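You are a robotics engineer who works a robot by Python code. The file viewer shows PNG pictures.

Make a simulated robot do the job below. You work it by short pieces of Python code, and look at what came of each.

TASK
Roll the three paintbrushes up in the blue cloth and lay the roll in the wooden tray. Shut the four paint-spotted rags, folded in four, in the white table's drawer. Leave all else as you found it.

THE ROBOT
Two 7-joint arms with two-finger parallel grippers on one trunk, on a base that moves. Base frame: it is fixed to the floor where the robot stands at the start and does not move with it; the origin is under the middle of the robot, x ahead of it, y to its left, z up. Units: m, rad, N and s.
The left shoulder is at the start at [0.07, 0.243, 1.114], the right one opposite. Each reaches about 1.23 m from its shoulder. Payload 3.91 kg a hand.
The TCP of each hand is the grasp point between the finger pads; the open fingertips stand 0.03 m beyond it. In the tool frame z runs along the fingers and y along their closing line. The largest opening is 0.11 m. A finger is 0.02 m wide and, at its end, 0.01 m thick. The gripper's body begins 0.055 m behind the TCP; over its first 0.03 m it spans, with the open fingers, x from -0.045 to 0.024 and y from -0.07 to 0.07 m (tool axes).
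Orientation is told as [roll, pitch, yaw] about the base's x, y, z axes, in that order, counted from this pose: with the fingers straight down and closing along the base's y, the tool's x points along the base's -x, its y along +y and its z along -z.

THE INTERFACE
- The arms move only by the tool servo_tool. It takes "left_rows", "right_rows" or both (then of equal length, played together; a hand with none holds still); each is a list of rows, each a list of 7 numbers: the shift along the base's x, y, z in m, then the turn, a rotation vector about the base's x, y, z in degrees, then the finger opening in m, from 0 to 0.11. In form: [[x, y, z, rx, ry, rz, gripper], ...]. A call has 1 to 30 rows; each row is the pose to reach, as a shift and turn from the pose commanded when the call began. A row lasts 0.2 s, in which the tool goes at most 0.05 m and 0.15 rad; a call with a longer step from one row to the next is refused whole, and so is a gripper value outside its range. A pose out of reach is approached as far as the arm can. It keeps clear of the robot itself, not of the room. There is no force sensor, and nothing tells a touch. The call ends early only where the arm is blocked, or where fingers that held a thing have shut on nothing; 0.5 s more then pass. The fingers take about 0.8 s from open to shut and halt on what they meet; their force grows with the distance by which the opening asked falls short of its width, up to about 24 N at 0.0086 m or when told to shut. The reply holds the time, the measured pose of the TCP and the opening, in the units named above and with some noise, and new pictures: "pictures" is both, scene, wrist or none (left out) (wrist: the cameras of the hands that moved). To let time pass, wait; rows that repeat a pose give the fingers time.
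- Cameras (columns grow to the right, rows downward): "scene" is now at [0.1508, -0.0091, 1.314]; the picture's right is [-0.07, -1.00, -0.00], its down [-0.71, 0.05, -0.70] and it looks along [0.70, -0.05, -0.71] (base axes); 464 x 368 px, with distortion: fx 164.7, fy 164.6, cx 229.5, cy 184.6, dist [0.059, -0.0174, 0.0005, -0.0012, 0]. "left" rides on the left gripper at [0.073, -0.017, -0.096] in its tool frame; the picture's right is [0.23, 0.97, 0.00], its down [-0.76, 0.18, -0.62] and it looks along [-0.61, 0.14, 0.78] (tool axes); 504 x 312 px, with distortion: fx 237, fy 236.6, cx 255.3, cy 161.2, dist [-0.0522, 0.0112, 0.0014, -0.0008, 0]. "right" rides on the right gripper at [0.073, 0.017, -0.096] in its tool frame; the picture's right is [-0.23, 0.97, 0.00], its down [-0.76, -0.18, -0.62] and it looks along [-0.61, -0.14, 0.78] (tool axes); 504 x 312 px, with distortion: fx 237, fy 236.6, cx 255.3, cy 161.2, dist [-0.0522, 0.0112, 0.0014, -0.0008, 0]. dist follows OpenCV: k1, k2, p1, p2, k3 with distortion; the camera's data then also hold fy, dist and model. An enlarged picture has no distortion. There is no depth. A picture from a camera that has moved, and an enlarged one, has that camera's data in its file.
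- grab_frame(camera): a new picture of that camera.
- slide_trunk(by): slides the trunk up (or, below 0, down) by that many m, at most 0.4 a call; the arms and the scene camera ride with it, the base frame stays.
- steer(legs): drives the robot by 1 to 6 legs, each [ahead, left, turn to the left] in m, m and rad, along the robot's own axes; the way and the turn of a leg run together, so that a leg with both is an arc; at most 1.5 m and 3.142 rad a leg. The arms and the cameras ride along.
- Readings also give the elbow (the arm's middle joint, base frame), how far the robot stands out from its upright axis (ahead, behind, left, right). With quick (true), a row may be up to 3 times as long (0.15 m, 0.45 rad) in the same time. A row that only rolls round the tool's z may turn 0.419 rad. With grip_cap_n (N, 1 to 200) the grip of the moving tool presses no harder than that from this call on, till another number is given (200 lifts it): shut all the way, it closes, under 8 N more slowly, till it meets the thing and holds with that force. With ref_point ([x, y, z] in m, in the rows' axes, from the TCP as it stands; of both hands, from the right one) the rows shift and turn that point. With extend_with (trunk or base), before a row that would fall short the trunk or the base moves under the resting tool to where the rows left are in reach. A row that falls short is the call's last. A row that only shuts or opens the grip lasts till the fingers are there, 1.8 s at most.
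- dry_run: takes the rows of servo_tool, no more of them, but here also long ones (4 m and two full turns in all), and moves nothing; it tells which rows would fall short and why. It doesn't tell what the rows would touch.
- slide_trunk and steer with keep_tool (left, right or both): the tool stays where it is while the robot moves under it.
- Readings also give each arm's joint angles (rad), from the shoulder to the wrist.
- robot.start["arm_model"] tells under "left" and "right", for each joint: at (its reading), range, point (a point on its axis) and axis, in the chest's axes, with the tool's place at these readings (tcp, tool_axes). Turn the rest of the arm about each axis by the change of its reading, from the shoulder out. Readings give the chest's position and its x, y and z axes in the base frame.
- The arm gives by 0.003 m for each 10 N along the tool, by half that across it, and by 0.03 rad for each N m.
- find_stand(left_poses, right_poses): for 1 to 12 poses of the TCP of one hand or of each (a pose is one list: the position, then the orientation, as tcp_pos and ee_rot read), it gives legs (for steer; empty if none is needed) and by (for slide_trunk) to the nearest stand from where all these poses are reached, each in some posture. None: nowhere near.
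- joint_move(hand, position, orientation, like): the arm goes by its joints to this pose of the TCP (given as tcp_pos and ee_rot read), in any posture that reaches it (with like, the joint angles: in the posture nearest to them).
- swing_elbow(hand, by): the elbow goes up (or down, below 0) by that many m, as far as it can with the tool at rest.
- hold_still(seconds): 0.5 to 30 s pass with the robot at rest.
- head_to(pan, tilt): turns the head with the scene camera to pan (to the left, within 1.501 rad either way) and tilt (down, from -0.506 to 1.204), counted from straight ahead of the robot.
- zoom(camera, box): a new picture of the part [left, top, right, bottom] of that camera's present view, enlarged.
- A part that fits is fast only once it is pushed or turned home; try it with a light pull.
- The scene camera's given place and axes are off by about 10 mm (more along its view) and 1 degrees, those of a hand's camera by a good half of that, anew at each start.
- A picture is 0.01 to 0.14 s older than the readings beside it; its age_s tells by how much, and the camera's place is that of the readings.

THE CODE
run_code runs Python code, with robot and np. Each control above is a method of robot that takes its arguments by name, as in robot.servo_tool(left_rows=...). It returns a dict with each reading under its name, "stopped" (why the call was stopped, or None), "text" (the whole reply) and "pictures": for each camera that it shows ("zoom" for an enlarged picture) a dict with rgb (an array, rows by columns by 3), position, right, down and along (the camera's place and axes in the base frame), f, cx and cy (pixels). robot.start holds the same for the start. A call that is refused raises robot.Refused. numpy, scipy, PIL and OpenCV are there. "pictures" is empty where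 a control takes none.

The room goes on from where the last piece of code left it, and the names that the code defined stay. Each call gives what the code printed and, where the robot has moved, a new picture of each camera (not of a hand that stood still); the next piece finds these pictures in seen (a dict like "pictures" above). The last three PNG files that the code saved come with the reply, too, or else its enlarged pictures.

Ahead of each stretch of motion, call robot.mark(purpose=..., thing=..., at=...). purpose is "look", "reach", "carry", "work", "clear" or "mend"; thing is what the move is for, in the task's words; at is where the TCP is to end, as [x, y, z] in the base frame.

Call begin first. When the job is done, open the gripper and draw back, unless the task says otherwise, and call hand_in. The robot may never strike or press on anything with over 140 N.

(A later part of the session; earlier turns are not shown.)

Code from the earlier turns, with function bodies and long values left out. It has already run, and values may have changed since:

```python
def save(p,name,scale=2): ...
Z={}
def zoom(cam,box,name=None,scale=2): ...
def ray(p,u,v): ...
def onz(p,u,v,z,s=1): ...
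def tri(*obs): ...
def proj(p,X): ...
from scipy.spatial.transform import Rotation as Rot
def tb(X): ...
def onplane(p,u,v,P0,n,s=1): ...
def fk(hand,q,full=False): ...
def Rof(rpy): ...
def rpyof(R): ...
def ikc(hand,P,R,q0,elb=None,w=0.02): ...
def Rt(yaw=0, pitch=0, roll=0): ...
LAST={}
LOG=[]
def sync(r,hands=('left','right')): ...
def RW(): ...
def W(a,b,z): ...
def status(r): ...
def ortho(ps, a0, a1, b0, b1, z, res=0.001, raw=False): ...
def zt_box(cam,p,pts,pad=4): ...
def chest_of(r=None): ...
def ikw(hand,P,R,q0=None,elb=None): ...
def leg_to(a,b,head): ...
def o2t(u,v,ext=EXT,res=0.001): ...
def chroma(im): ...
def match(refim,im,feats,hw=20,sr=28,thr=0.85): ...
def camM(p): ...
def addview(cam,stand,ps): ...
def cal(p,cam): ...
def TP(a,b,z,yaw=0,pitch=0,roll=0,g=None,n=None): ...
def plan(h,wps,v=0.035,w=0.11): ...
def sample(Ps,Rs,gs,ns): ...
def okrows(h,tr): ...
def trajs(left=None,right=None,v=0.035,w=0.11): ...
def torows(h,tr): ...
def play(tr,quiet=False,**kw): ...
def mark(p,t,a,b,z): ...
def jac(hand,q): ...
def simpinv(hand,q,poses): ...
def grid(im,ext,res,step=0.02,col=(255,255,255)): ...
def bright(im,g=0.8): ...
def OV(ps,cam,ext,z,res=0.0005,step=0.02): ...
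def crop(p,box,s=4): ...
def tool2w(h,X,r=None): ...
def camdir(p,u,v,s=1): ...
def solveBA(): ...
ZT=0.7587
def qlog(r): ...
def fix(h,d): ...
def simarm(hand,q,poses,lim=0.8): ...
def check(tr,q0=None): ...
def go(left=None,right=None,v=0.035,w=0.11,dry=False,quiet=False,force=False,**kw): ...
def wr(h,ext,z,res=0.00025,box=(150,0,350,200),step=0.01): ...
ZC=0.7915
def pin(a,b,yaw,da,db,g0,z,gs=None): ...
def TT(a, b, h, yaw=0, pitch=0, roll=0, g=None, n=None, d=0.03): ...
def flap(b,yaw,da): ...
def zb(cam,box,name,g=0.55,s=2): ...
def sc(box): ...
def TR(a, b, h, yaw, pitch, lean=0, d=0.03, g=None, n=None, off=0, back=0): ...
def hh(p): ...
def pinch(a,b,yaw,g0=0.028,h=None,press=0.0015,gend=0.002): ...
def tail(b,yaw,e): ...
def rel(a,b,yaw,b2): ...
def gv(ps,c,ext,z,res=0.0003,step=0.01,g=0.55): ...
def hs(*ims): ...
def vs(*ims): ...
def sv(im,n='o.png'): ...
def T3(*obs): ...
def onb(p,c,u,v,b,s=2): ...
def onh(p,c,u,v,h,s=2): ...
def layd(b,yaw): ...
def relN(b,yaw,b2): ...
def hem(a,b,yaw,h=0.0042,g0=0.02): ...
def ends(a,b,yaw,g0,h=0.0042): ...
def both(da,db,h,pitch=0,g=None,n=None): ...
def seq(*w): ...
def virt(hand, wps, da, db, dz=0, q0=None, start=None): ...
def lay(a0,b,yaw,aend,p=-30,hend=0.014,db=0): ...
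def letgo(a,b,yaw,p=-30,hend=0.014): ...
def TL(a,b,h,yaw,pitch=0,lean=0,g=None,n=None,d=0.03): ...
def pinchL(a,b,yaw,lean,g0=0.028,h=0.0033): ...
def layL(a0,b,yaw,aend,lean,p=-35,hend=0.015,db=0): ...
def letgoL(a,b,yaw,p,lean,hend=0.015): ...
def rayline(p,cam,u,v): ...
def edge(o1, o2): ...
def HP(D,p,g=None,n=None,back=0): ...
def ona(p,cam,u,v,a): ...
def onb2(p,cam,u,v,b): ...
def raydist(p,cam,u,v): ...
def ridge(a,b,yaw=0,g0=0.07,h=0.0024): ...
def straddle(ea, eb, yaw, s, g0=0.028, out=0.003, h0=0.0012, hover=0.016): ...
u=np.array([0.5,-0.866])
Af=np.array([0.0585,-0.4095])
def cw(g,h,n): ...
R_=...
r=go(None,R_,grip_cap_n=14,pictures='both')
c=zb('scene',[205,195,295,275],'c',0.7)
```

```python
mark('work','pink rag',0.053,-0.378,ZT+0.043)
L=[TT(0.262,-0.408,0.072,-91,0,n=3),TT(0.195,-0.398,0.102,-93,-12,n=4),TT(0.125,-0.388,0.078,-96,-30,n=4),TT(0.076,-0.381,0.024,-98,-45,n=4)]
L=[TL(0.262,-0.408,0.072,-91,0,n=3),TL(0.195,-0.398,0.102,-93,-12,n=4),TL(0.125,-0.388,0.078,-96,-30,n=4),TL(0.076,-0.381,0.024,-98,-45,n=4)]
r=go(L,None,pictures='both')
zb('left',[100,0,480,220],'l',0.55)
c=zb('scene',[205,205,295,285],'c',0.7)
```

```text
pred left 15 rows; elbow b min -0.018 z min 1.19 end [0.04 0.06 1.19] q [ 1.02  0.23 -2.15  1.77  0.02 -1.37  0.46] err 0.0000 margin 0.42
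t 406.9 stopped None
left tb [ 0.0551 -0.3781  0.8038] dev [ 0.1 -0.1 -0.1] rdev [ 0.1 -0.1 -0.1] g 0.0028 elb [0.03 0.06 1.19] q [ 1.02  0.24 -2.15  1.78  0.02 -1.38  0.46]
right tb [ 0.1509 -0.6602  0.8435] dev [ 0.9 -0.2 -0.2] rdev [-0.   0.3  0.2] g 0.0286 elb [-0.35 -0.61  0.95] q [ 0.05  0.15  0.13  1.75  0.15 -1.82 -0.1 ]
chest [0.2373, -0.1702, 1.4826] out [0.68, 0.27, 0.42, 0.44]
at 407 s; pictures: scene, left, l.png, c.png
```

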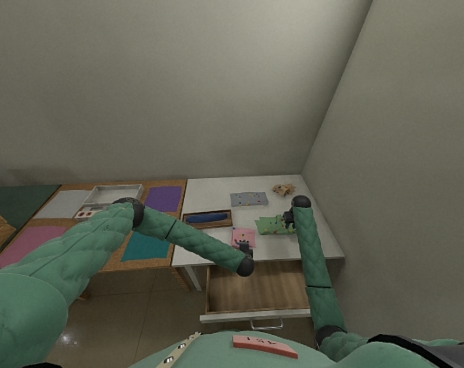

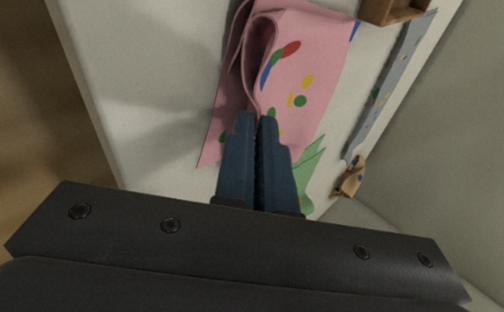

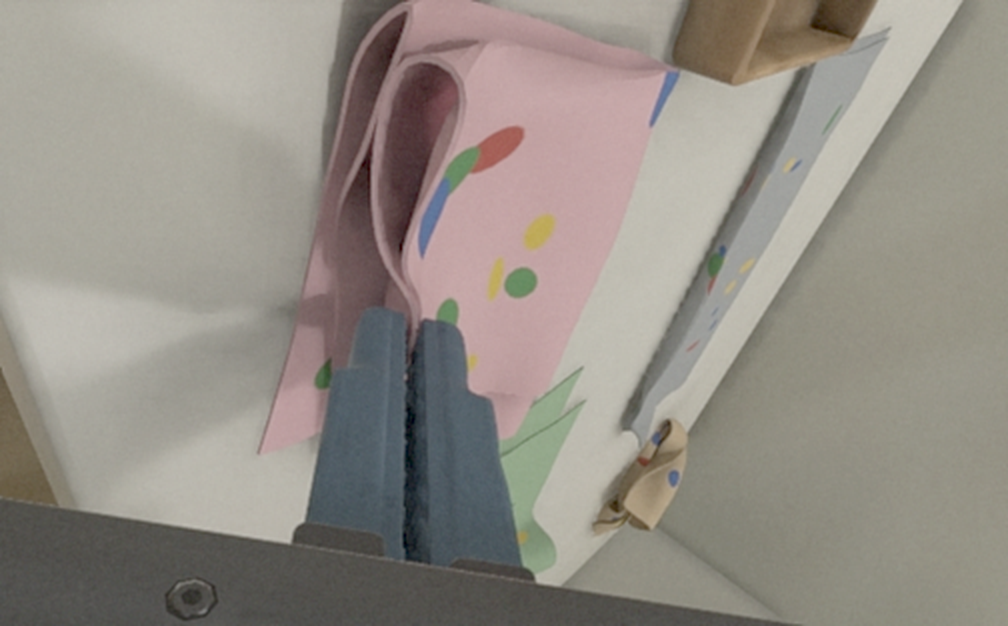

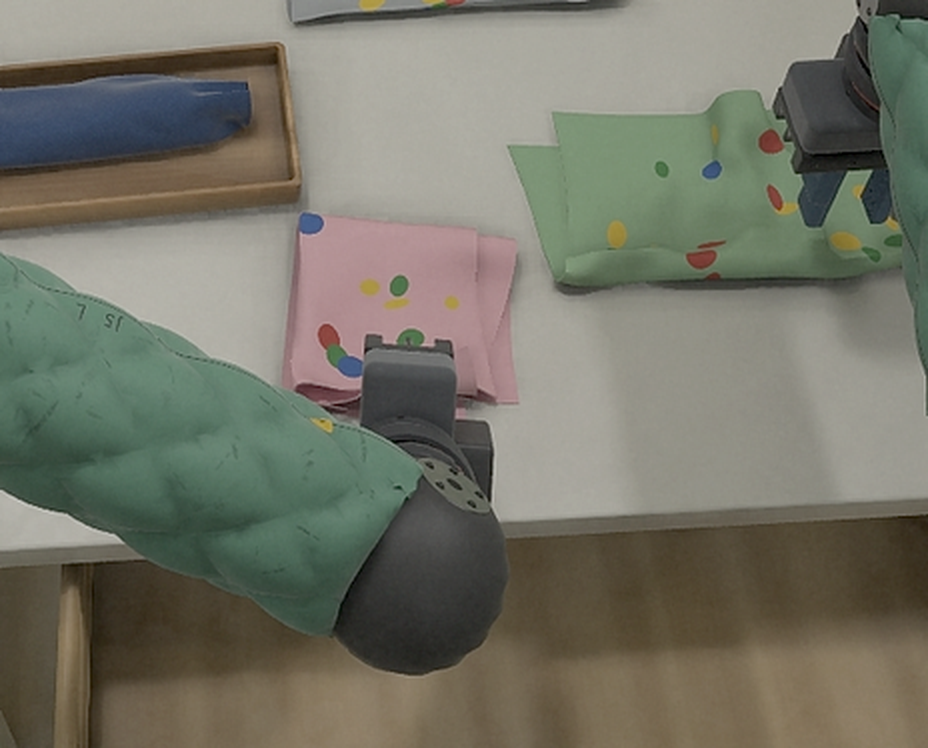

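```python
mark('clear','pink rag',0.066,-0.385,ZC+0.05)
L=[TL(0.076,-0.381,0.023,-98,-45,g=0.014,n=1),TL(0.068,-0.380,0.024,-98,-45,g=0.018,n=1),TL(0.04,-0.377,0.036,-98,-40,g=0.024,n=2),TL(0.066,-0.383,0.05,-98,-6,g=0.044,n=6)]
r=go(L,None,pictures='both')
pl=r['pictures']['left'];zb('left',[100,0,480,220],'l',0.55)
sv(gv([pl,Z['l']],'left',(0.02,0.22,-0.49,-0.29),ZT+0.006,0.0003,0.01,0.7),'o.png')
```

```text
pred left 10 rows; elbow b min 0.061 z min 1.18 end [0.06 0.07 1.24] q [ 1.13  0.26 -1.99  1.74  0.9  -1.17  0.02] err 0.0000 margin 0.42
t 409.4 stopped None
left tb [ 0.064  -0.3832  0.8386] dev [ 1.1 -0.6  0.1] rdev [-0.1  0.3 -0.1] g 0.0442 elb [0.06 0.08 1.24] q [ 1.13  0.27 -1.98  1.75  0.89 -1.18  0.02]
right tb [ 0.1512 -0.6604  0.8433] dev [ 1.2 -0.4 -0.4] rdev [0.1 0.3 0.2] g 0.0286 elb [-0.35 -0.61  0.95] q [ 0.05  0.15  0.13  1.75  0.15 -1.82 -0.1 ]
chest [0.2387, -0.1701, 1.4838] out [0.68, 0.27, 0.43, 0.44]
at 409 s; pictures: scene, left, l.png, o.png
```

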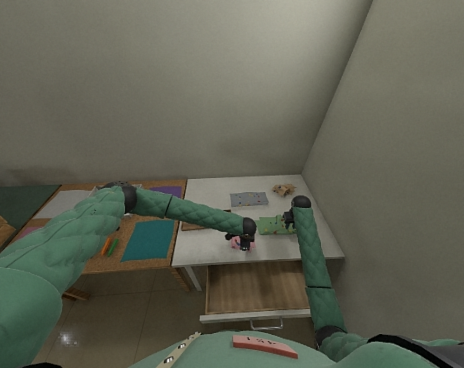

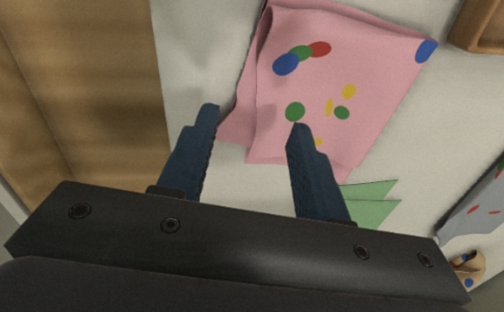

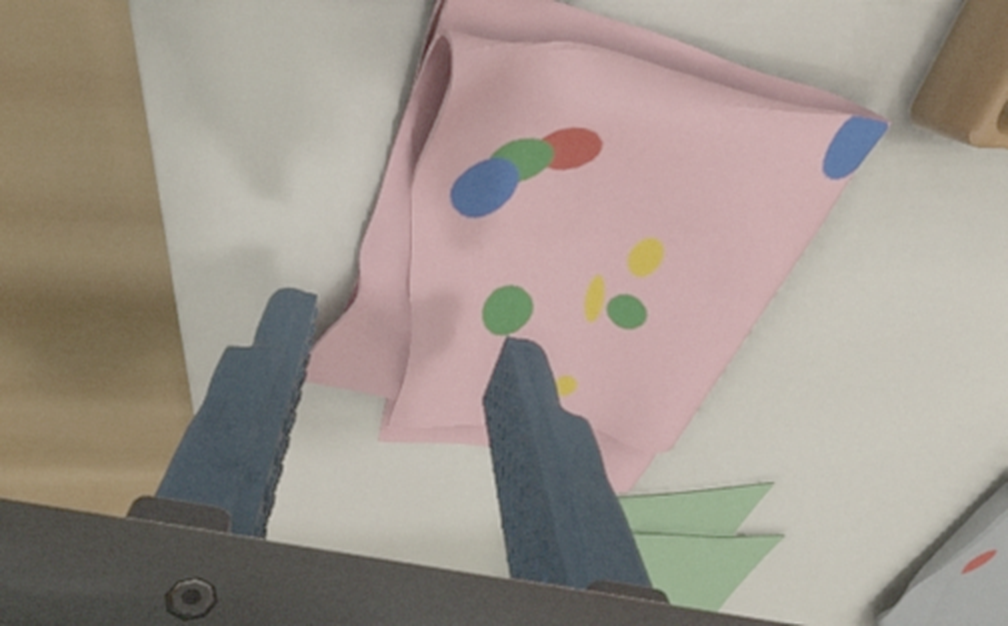

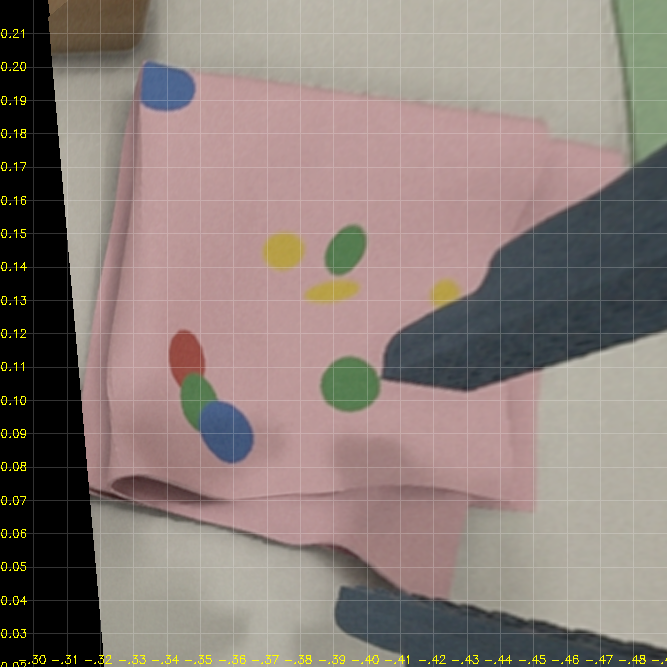

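```python
def TG(a,b,h,yaw,lean=0,g=None,n=None,d=0.03):
    # tilt about the pads' width direction; lean>0: top leans to the tool's +y side
    R=RW()@Rot.from_euler('z',yaw,degrees=True).as_matrix()@Rot.from_euler('x',-lean,degrees=True).as_matrix()@Rt(0,0,0)
    return dict(P=W(a,b,ZT+h)-d*R[:,2],R=R,g=g,n=n)
def scoop(ea,eb,yaw,s,g0=0.028,layers=2,out=0.003,press=0.0013,hover=0.02,nh=4,h00=0.002):
    nrm=s*np.array([-np.sin(np.radians(yaw)),np.cos(np.radians(yaw))]);inner=np.array([ea,eb])+(out-g0)*nrm;t=0.0012*layers
    def wp(g,dh,n,gg=None):
        le=min(12,np.degrees(np.arcsin(t/(g+0.007))));h=h00+(g/2+0.007)*np.sin(np.radians(le))+dh
        c=inner+nrm*g/2;return TG(c[0],c[1],h,yaw,s*le,g=g if gg is None else gg,n=n)
    w=[wp(g0,hover,nh),wp(g0,-press,3)]
    for f in (0.8,0.6,0.42): w.append(wp(g0*f,-press,1))
    w.append(wp(t+0.002,-press*0.3,1,0.0));return w,inner+nrm*t/2
w,cP=scoop(0.057,-0.378,-98,-1,g0=0.038,layers=4,nh=3)
mark('reach','pink rag',cP[0],cP[1],ZC)
r=go(w,None,grip_cap_n=14)
mark('carry','pink rag',-0.085,-0.33,ZT-0.08)
r=go([TG(cP[0]+0.004,cP[1],0.04,-98,-10,n=3)],None,pictures='both')
zb('left',[100,0,480,220],'l',0.55);c=zb('scene',[215,215,285,275],'c',0.7)
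```

```text
pred left 10 rows; elbow b min 0.064 z min 1.22 end [0.05 0.06 1.22] q [ 1.08  0.24 -2.02  1.65  0.75 -1.11  0.06] err 0.0000 margin 0.55
t 411.9 stopped None
left tb [ 0.0836 -0.3818  0.7933] dev [ 1.5 -0.2  1.5] rdev [ 0.3  0.2 -0.2] g 0.0098 elb [0.05 0.07 1.22] q [ 1.08  0.25 -2.01  1.67  0.74 -1.12  0.06]
right tb [ 0.1515 -0.6602  0.8432] dev [ 1.5 -0.2 -0.5] rdev [-0.   0.3  0.2] g 0.0286 elb [-0.35 -0.61  0.95] q [ 0.06  0.15  0.13  1.74  0.15 -1.82 -0.1 ]
chest [0.2375, -0.1701, 1.4832] out [0.68, 0.27, 0.43, 0.44]
 pred left 3 rows; elbow b min 0.066 z min 1.22 end [0.06 0.07 1.24] q [ 1.12  0.26 -1.99  1.7   0.83 -1.15  0.02] err 0.0000 margin 0.56
t 413.2 stopped None
left tb [ 0.0887 -0.3821  0.8277] dev [ 0.6 -0.3 -0.5] rdev [-0.  -0.  -0.2] g 0.004 elb [0.06 0.07 1.24] q [ 1.13  0.26 -2.    1.71  0.82 -1.15  0.04]
right tb [ 0.1512 -0.6602  0.8434] dev [ 1.2 -0.2 -0.3] rdev [0.1 0.3 0.2] g 0.0286 elb [-0.35 -0.61  0.95] q [ 0.05  0.15  0.13  1.75  0.15 -1.82 -0.1 ]
chest [0.2382, -0.17, 1.4835] out [0.68, 0.27, 0.43, 0.44]
at 413 s; pictures: scene, left, l.png, c.png
```

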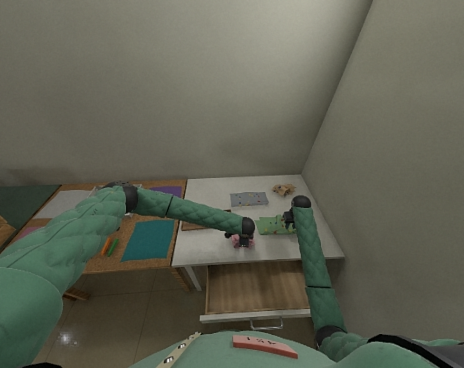

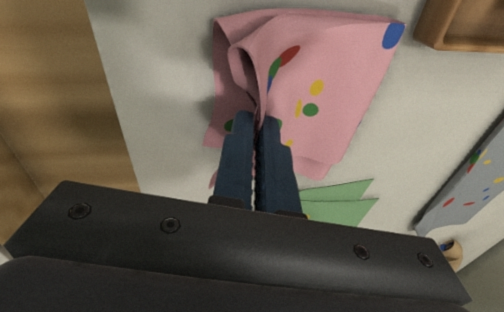

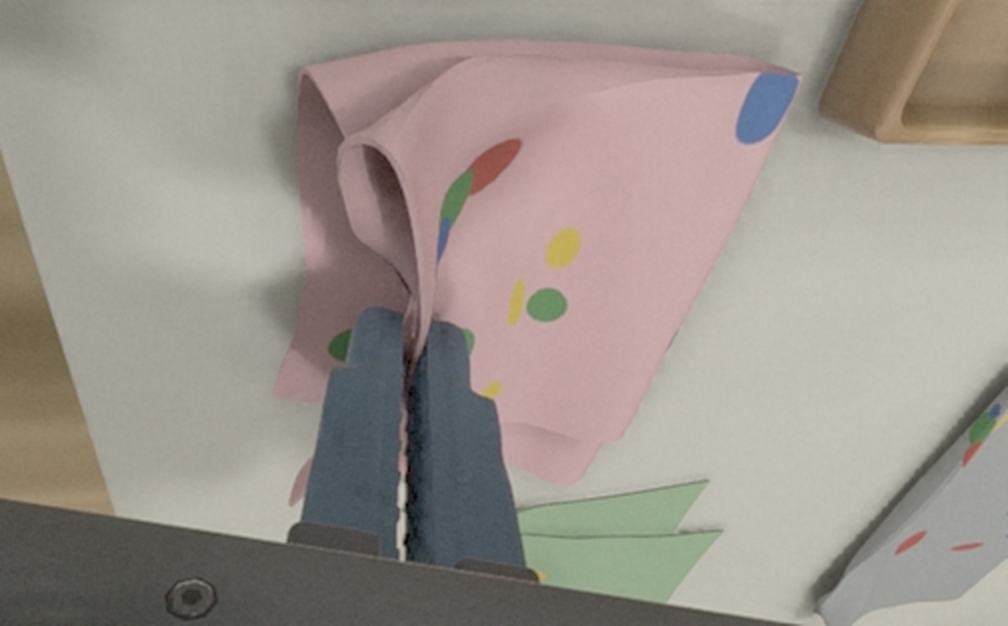

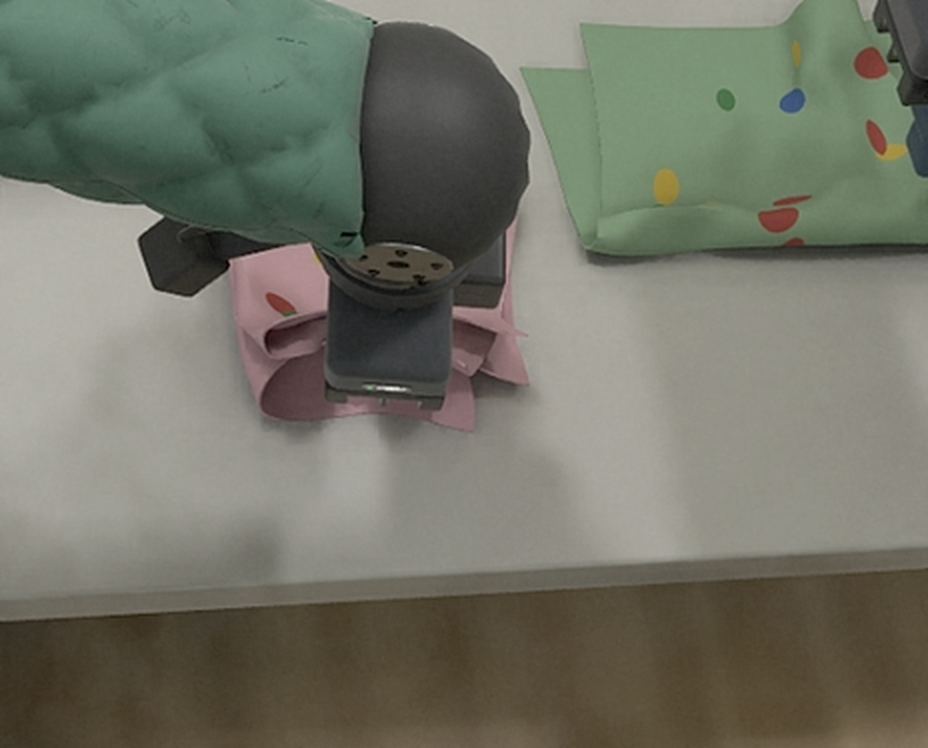

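```python
l=Z['l']
for uv in [(303,80),(302,230),(296,320),(276,392)]: print(onh(l,'left',*uv,0.003))
print(onh(l,'left',620,435,0.008),onh(l,'left',798,76,0.01),cP)
```

```text
[ 0.0715 -0.333   0.003 ]
[ 0.0705 -0.3681  0.003 ]
[ 0.0682 -0.3953  0.003 ]
[ 0.0612 -0.4214  0.003 ]
[ 0.1865 -0.4412  0.008 ] [ 0.1928 -0.3231  0.01  ] [ 0.0893 -0.3825]
at 413 s; pictures: none, as the robot has not moved
```

```python
mark('mend','pink rag',0.09,-0.382,ZC)
L=[TG(0.088,-0.382,0.013,-98,-7,n=3),TG(0.0875,-0.382,0.011,-98,-7,g=0.022,n=1),TG(0.0875,-0.382,0.0039,-98,-7,n=2),TG(0.090,-0.3823,0.0039,-98,-8.5,g=0.016,n=1),TG(0.093,-0.3827,0.0041,-98,-10,g=0.010,n=1),TG(0.0955,-0.383,0.0046,-98,-11,g=0.0,n=1)]
r=go(L,None)
mark('carry','pink rag',-0.085,-0.33,ZT-0.08)
r=go([TG(0.10,-0.383,0.04,-98,-10,n=3)],None,pictures='both')
zb('left',[100,0,480,220],'l',0.55);c=zb('scene',[215,215,285,275],'c',0.7)
```

```text
pred left 9 rows; elbow b min 0.061 z min 1.22 end [0.06 0.06 1.22] q [ 1.09  0.24 -2.01  1.64  0.78 -1.1   0.03] err 0.0000 margin 0.55
t 415.5 stopped None
left tb [ 0.0909 -0.3837  0.7948] dev [ 1.1 -1.5  2.1] rdev [-0.1  0.2 -0.1] g 0.0048 elb [0.05 0.06 1.23] q [ 1.09  0.24 -2.01  1.65  0.78 -1.11  0.04]
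right tb [ 0.1511 -0.6602  0.8433] dev [ 1.1 -0.2 -0.4] rdev [0.1 0.3 0.2] g 0.0286 elb [-0.35 -0.61  0.95] q [ 0.05  0.15  0.13  1.74  0.15 -1.81 -0.1 ]
chest [0.2375, -0.1703, 1.4837] out [0.68, 0.27, 0.42, 0.44]
 pred left 3 rows; elbow b min 0.064 z min 1.23 end [0.06 0.07 1.24] q [ 1.13  0.25 -2.    1.69  0.84 -1.13  0.02] err 0.0000 margin 0.56
t 416.6 stopped None
left tb [ 0.0953 -0.3822  0.8279] dev [ 0.5  0.1 -0.3] rdev [-0.2  0.1 -0. ] g 0.004 elb [0.06 0.07 1.24] q [ 1.13  0.26 -1.99  1.7   0.83 -1.14  0.02]
right tb [ 0.1511 -0.6602  0.8435] dev [ 1.1 -0.2 -0.2] rdev [-0.   0.3  0.2] g 0.0286 elb [-0.35 -0.61  0.95] q [ 0.05  0.15  0.13  1.75  0.15 -1.82 -0.1 ]
chest [0.2382, -0.1699, 1.4836] out [0.68, 0.27, 0.43, 0.44]
at 417 s; pictures: scene, left, l.png, c.png
```

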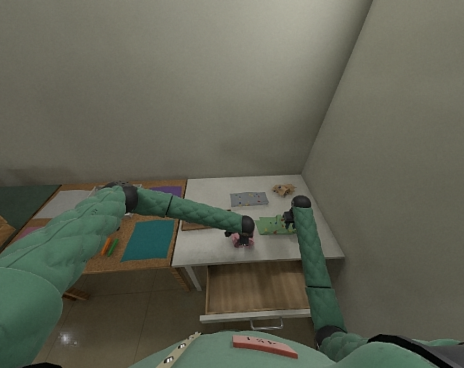

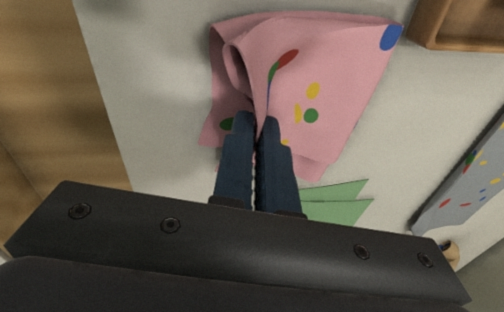

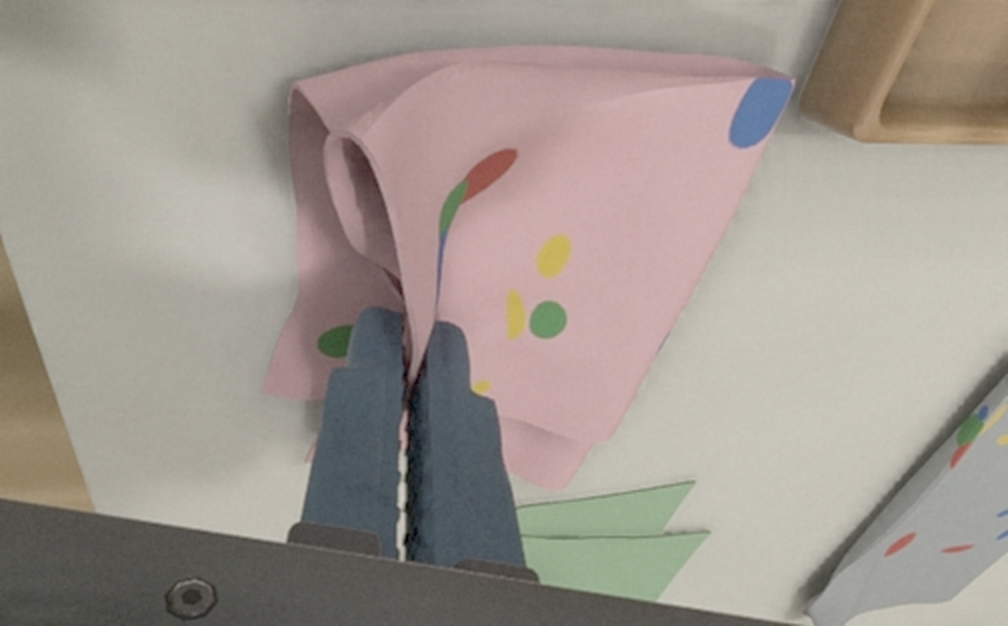

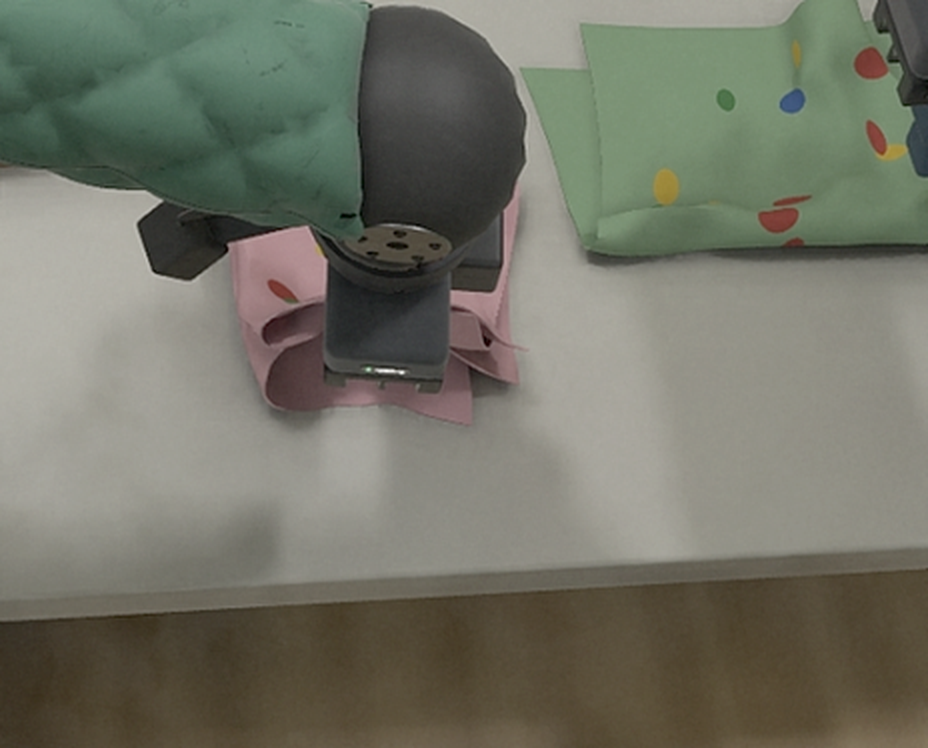

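```python
def FG(fa,fh,g,b,yaw,p=-55,n=None,gg=None):
    # pose by the lower finger's inner tip edge
    c_=np.array([np.cos(np.radians(p)),-np.sin(np.radians(p))]);m=np.array([fa,fh])+c_*g/2
    return TL(m[0],b,m[1],yaw,p,0,g=g if gg is None else gg,n=n)
mark('mend','pink rag',-0.03,-0.388,ZT+0.02)
L=[TL(0.075,-0.383,0.024,-96,-28,n=3),TL(0.02,-0.386,0.016,-92,-48,n=4),FG(-0.013,0.012,0.004,-0.388,-90,n=3,gg=0.0)]
r=go(L,None,quiet=True)
r=go([FG(-0.026,0.000,0.024,-0.388,-90,n=1),FG(-0.042,-0.017,0.048,-0.388,-90,n=2),FG(-0.036,-0.030,0.06,-0.388,-90,n=2)],None,pictures='both')
zb('left',[100,0,480,220],'l',0.55);c=zb('scene',[215,225,285,285],'c',0.7)
```

```text
pred left 10 rows; elbow b min 0.030 z min 1.11 end [-0.02  0.03  1.11] q [ 0.85  0.18 -2.16  1.77 -0.19 -1.68  0.57] err 0.0000 margin 0.33
 pred left 5 rows; elbow b min 0.024 z min 1.09 end [-0.04  0.04  1.09] q [ 0.79  0.19 -2.12  1.73 -0.25 -1.65  0.54] err 0.0000 margin 0.32
t 420.6 stopped None
left tb [-0.0427 -0.3882  0.7705] dev [ 0.7 -0.2  0. ] rdev [0.1 0.3 0.1] g 0.06 elb [-0.02  0.02  1.11] q [ 0.85  0.16 -2.19  1.74 -0.19 -1.68  0.61]
right tb [ 0.1513 -0.6603  0.8435] dev [ 1.3 -0.3 -0.2] rdev [-0.   0.3  0.2] g 0.0286 elb [-0.35 -0.6   0.95] q [ 0.06  0.15  0.13  1.74  0.14 -1.82 -0.1 ]
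chest [0.2368, -0.1711, 1.4828] out [0.68, 0.27, 0.38, 0.44]
at 421 s; pictures: scene, left, l.png, c.png
```

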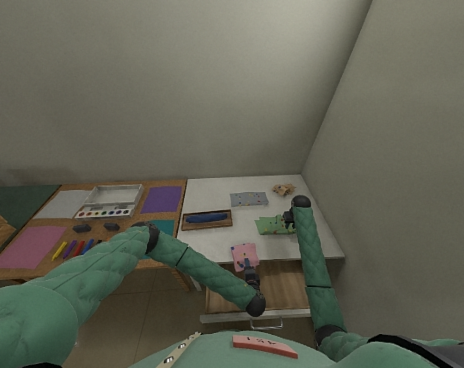

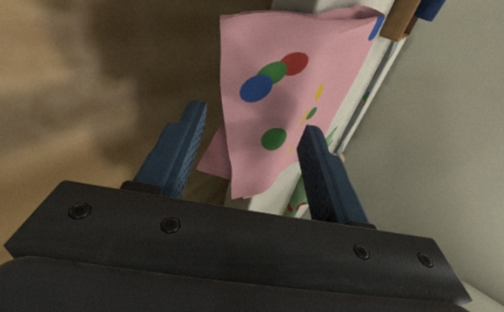

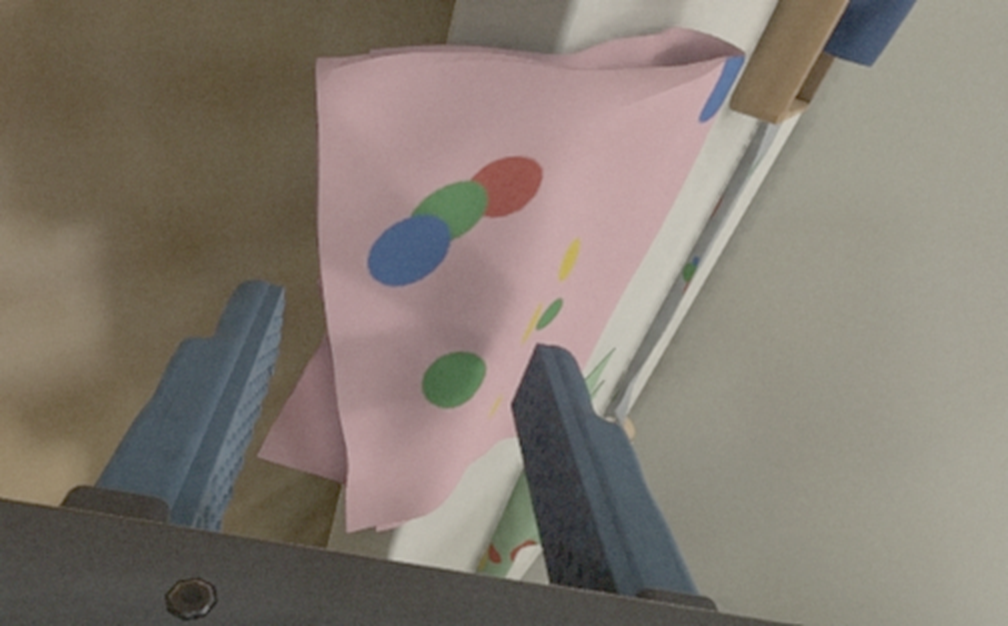

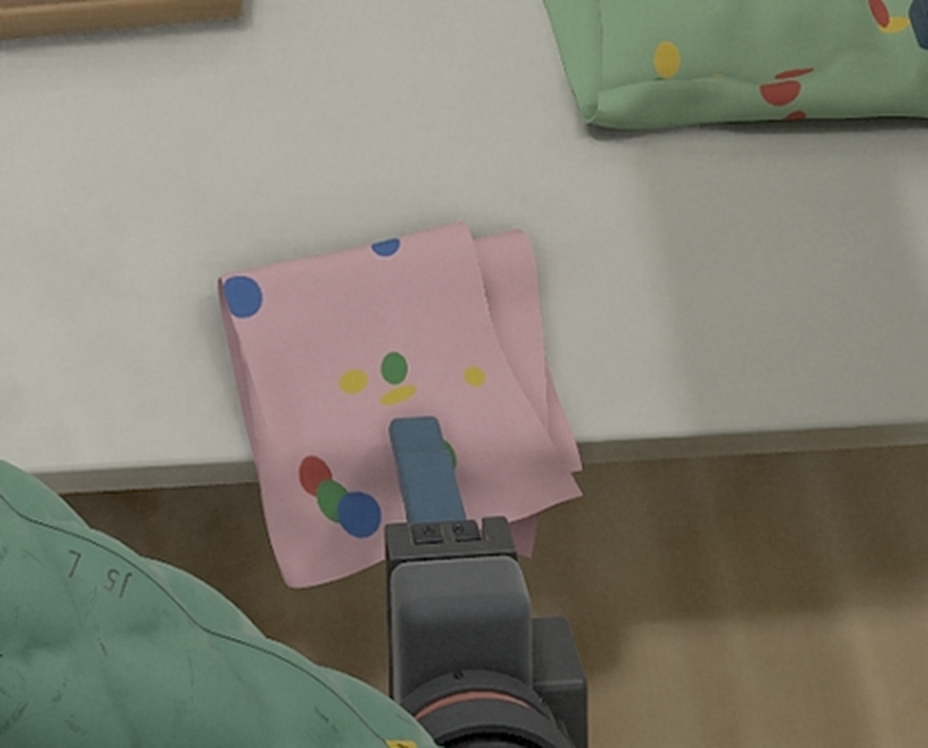

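```python
mark('reach','pink rag',-0.032,-0.388,ZT+0.022)
r=go([FG(-0.015,-0.034,0.06,-0.388,-90,n=2),FG(-0.011,-0.013,0.033,-0.388,-90,n=2),FG(-0.009,0.002,0.005,-0.388,-90,n=2,gg=0.0)],None,grip_cap_n=10,pictures='wrist')
zb('left',[100,0,480,220],'l',0.55)
```

```text
pred left 6 rows; elbow b min 0.027 z min 1.10 end [-0.03  0.04  1.1 ] q [ 0.81  0.19 -2.12  1.74 -0.23 -1.65  0.53] err 0.0000 margin 0.35
t 422.7 stopped None
left tb [-0.031  -0.3884  0.7797] dev [ 1.1 -0.4 -0.3] rdev [-0.1  0.1  0.1] g 0.036 elb [-0.02  0.02  1.12] q [ 0.86  0.16 -2.18  1.75 -0.18 -1.67  0.6 ]
right tb [ 0.1512 -0.6602  0.8434] dev [ 1.2 -0.2 -0.3] rdev [0.1 0.3 0.2] g 0.0286 elb [-0.35 -0.6   0.95] q [ 0.06  0.15  0.13  1.74  0.14 -1.82 -0.1 ]
chest [0.2368, -0.1711, 1.4825] out [0.68, 0.27, 0.38, 0.44]
at 423 s; pictures: scene, left, l.png
```

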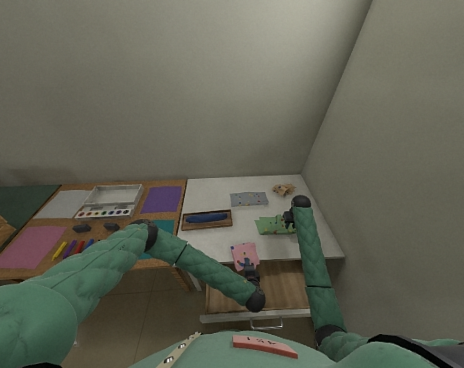

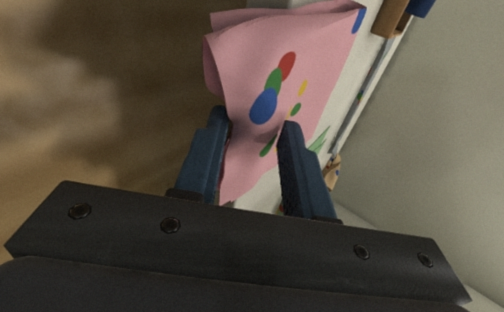

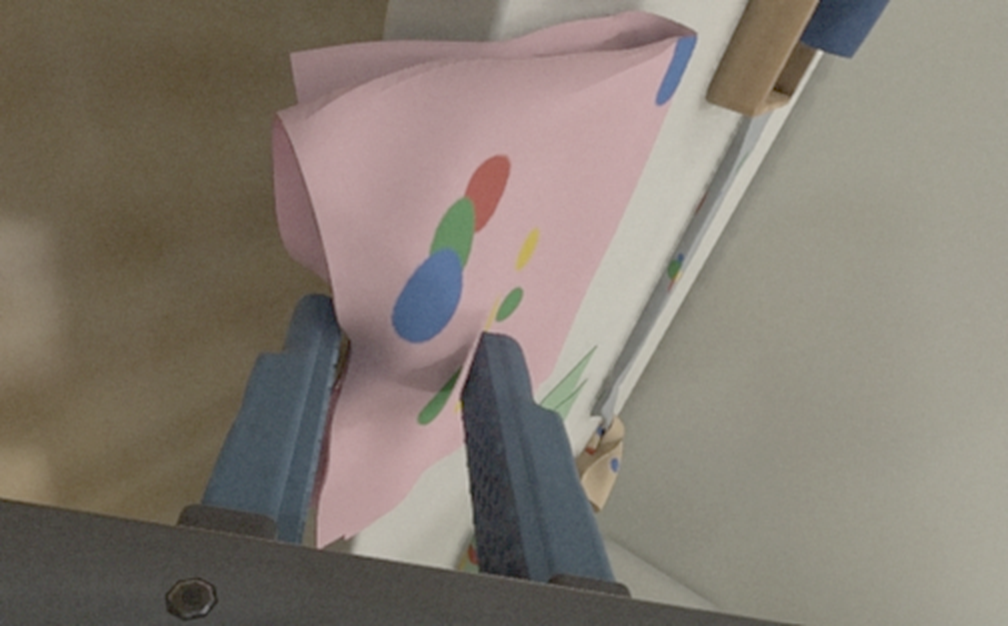

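```python
g=robot.grab_frame(camera='left');print(g['text'][:600]);print(LOG[-1][:1500])
zb('left',[150,40,380,200],'l',0.55);c=zb('scene',[220,235,275,285],'c',0.7)
```

```text
taken
clock: 422.7
left_tcp_pos: [0.6864, -0.1052, 0.7797]
left_ee_rot: [0.958, -0.002, -1.183]
left_grip_width: 0.036
left_joint angles: [0.864, 0.164, -2.182, 1.754, -0.18, -1.674, 0.595]
left_elbow: [0.544, 0.282, 1.117]
right_tcp_pos: [0.9576, -0.2884, 0.8434]
right_ee_rot: [0.002, 0.005, 0.389]
right_grip_width: 0.0286
right_joint angles: [0.056, 0.15, 0.126, 1.745, 0.145, -1.817, -0.099]
right_elbow: [0.477, -0.424, 0.952]
left joints allow a turn about the tool's z of: [4.014, -3.491]
trunk travel left (down, up): [-0.929, 0.011]
robot x, y, heading: [0.2289, -0.1715, 0.39]
stands out: [0.68, 0.27, 0.38, 0.44]
chest position: [0.2368, -0.1711, 1.4825]
chest axes: [[0.9258, 0.378, -0.0067], [-0.378, 0.9258, 0.0018], [0.0069, 0.0009, 1.0]]
head pan, tilt: [-0.066, 0.785]
at 423 s; pictures: l.png, c.png
```

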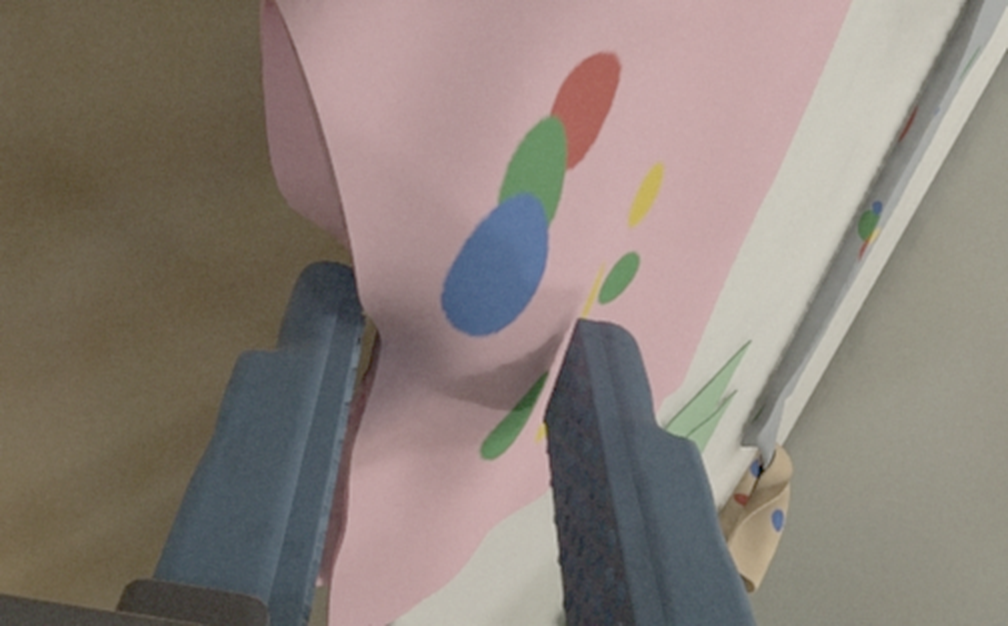

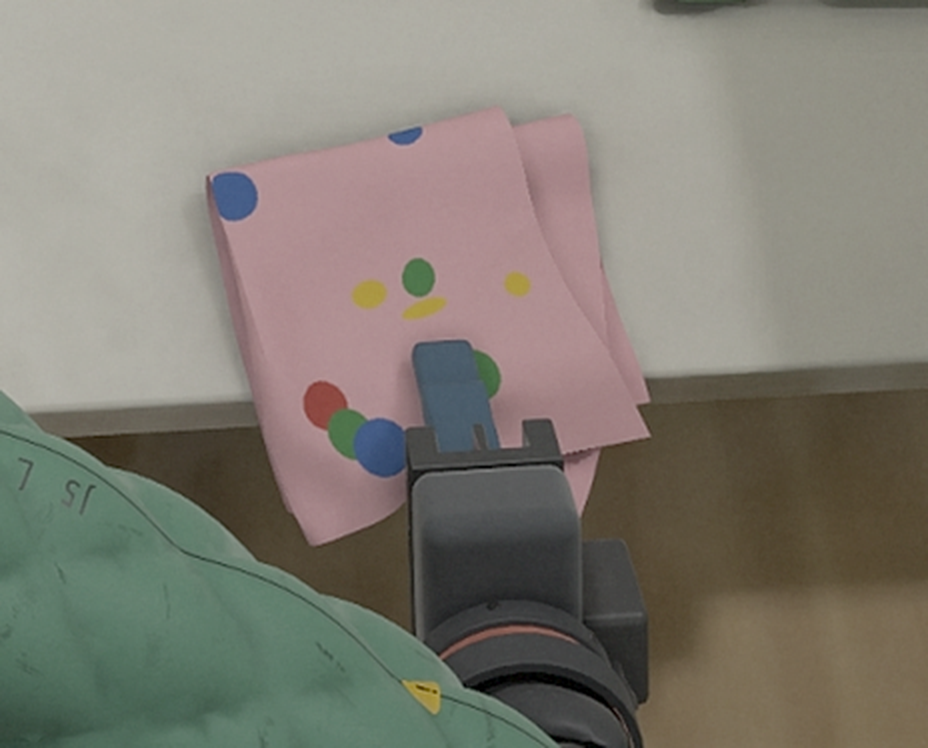

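```python
r=go([FG(-0.009,0.002,0.005,-0.388,-90,n=1,gg=0.0)],None,pictures='wrist')
zb('left',[150,40,380,200],'l',0.55)
```

```text
pred left 1 rows; elbow b min 0.029 z min 1.11 end [-0.02  0.03  1.11] q [ 0.84  0.18 -2.16  1.75 -0.2  -1.66  0.57] err 0.0000 margin 0.35
t 423.6 stopped None
left tb [-0.0316 -0.3877  0.7796] dev [ 0.5  0.3 -0.4] rdev [ 0.1 -0.  -0. ] g 0.0162 elb [-0.02  0.02  1.12] q [ 0.86  0.16 -2.18  1.75 -0.18 -1.68  0.59]
right tb [ 0.1511 -0.6602  0.8435] dev [ 1.1 -0.2 -0.2] rdev [-0.   0.3  0.2] g 0.0286 elb [-0.35 -0.6   0.95] q [ 0.06  0.15  0.13  1.74  0.14 -1.82 -0.1 ]
chest [0.2367, -0.171, 1.4825] out [0.68, 0.27, 0.38, 0.44]
at 424 s; pictures: scene, left, l.png
```

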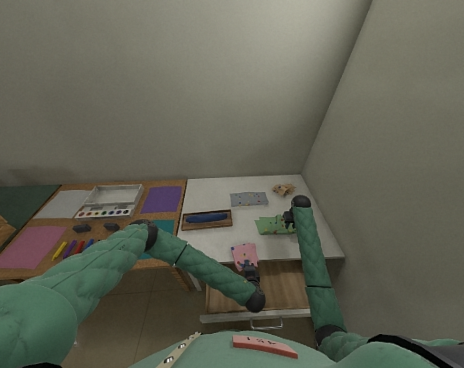

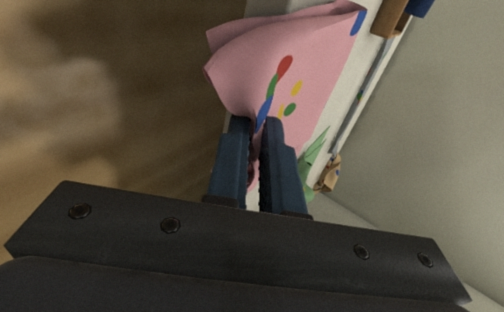

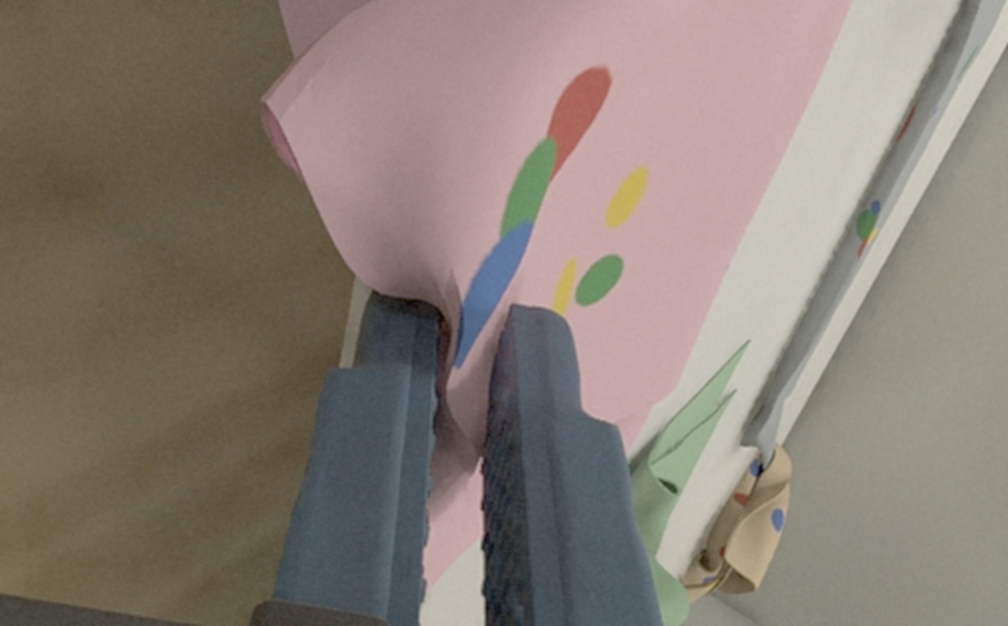

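```python
r=go([FG(-0.009,0.002,0.005,-0.388,-90,n=1,gg=0.0)],None,grip_cap_n=16,pictures='wrist')
zb('left',[150,40,380,200],'l',0.55)
```

```text
pred left 1 rows; elbow b min 0.030 z min 1.11 end [-0.02  0.03  1.11] q [ 0.84  0.18 -2.16  1.75 -0.2  -1.66  0.57] err 0.0000 margin 0.35
t 424.9 stopped None
left tb [-0.0318 -0.3878  0.7798] dev [ 0.4  0.2 -0.2] rdev [ 0.3  0.1 -0. ] g 0.008 elb [-0.02  0.02  1.12] q [ 0.86  0.17 -2.18  1.76 -0.18 -1.68  0.59]
right tb [ 0.1511 -0.6602  0.8435] dev [ 1.1 -0.2 -0.2] rdev [-0.   0.3  0.2] g 0.0286 elb [-0.35 -0.6   0.95] q [ 0.06  0.15  0.13  1.74  0.14 -1.82 -0.1 ]
chest [0.2365, -0.1711, 1.4825] out [0.68, 0.27, 0.38, 0.44]
at 425 s; pictures: scene, l.png
```

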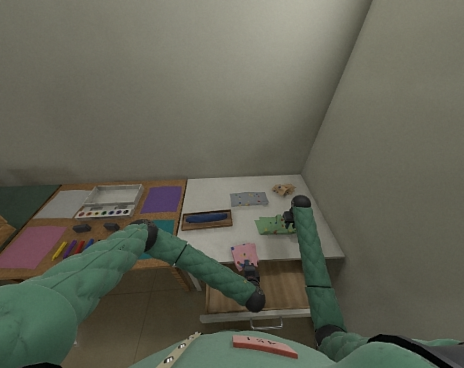

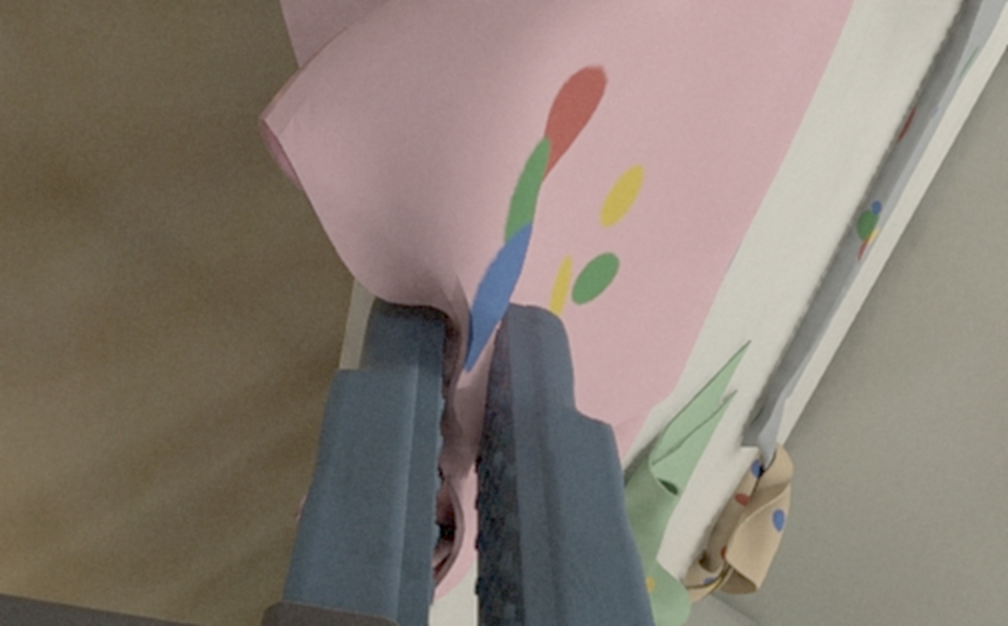

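```python
mark('carry','pink rag',-0.132,-0.39,ZT-0.076)
r=go([TL(-0.035,-0.389,0.008,-90,-48,n=2),TL(-0.068,-0.39,-0.006,-90,-34,n=3)],None,pictures='both')
zb('left',[100,0,480,220],'l',0.55);c=zb('scene',[215,235,285,295],'c',0.7)
```

```text
pred left 5 rows; elbow b min 0.033 z min 1.10 end [-0.03  0.05  1.1 ] q [ 0.82  0.22 -2.06  1.84  0.09 -1.54  0.48] err 0.0000 margin 0.35
t 426.4 stopped None
left tb [-0.0845 -0.3903  0.7775] dev [ 0.3 -0.3 -0.1] rdev [0.2 0.1 0.1] g 0.008 elb [-0.03  0.05  1.11] q [ 0.84  0.21 -2.1   1.85  0.11 -1.55  0.51]
right tb [ 0.1512 -0.6603  0.8434] dev [ 1.2 -0.3 -0.3] rdev [0.1 0.3 0.2] g 0.0286 elb [-0.35 -0.6   0.95] q [ 0.06  0.15  0.13  1.74  0.14 -1.82 -0.1 ]
chest [0.2366, -0.171, 1.4829] out [0.68, 0.27, 0.4, 0.44]
at 428 s; pictures: scene, left, l.png, c.png
```

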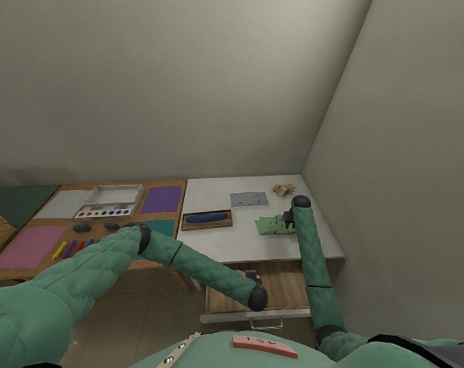

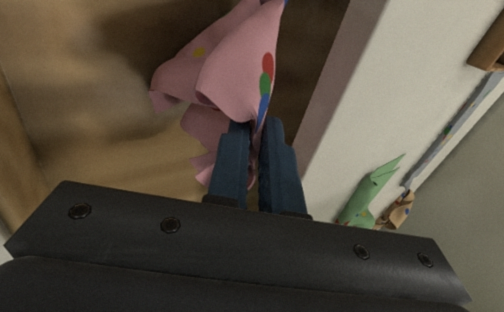

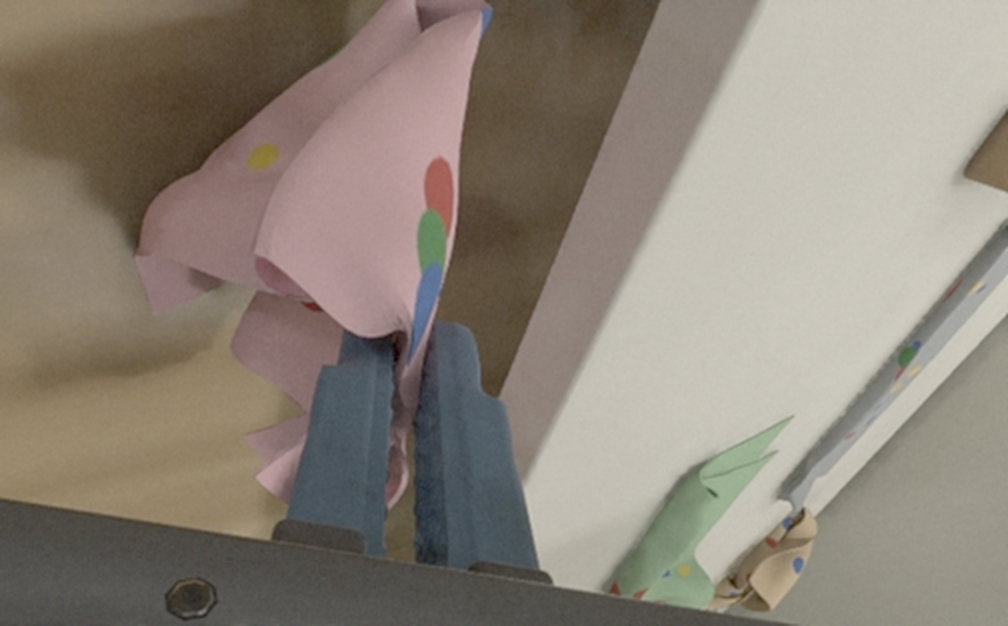

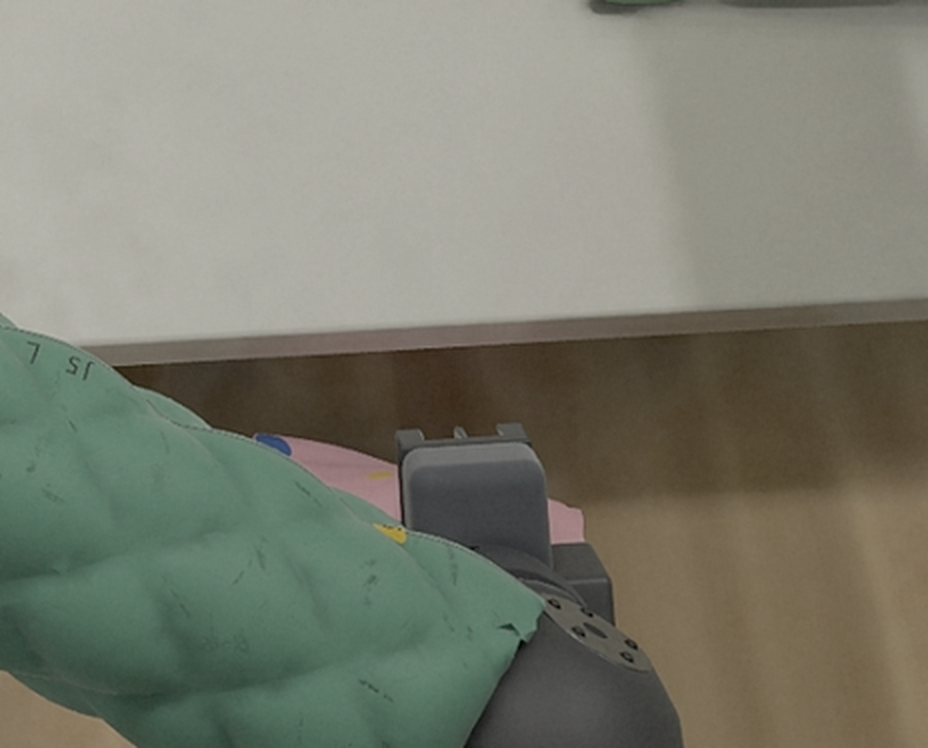

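```python
mark('mend','pink rag',-0.06,-0.41,ZT+0.22)
r=go([TL(-0.085,-0.40,0.07,-90,-15,n=3),TL(-0.07,-0.41,0.18,-90,0,n=4)],None,pictures='both')
zb('left',[60,0,440,220],'l',0.55);c=zb('scene',[205,225,305,325],'c',0.7)
pr=robot.grab_frame(camera='right')['pictures']['right']
```

```text
pred left 7 rows; elbow b min 0.055 z min 1.12 end [0.03 0.08 1.19] q [ 1.    0.28 -1.75  2.06  0.93 -1.55  0.26] err 0.0000 margin 0.45
t 431.4 stopped None
left tb [-0.069  -0.41    0.9683] dev [ 1.   0.  -0.4] rdev [ 0.3  0.2 -0. ] g 0.0084 elb [0.03 0.08 1.19] q [ 0.99  0.28 -1.75  2.07  0.92 -1.57  0.27]
right tb [ 0.1512 -0.6602  0.8434] dev [ 1.2 -0.2 -0.3] rdev [-0.   0.3  0.2] g 0.0286 elb [-0.35 -0.61  0.95] q [ 0.06  0.15  0.13  1.75  0.15 -1.82 -0.1 ]
chest [0.2374, -0.1704, 1.4828] out [0.68, 0.27, 0.43, 0.44]
at 434 s; pictures: scene, left, l.png, c.png
```

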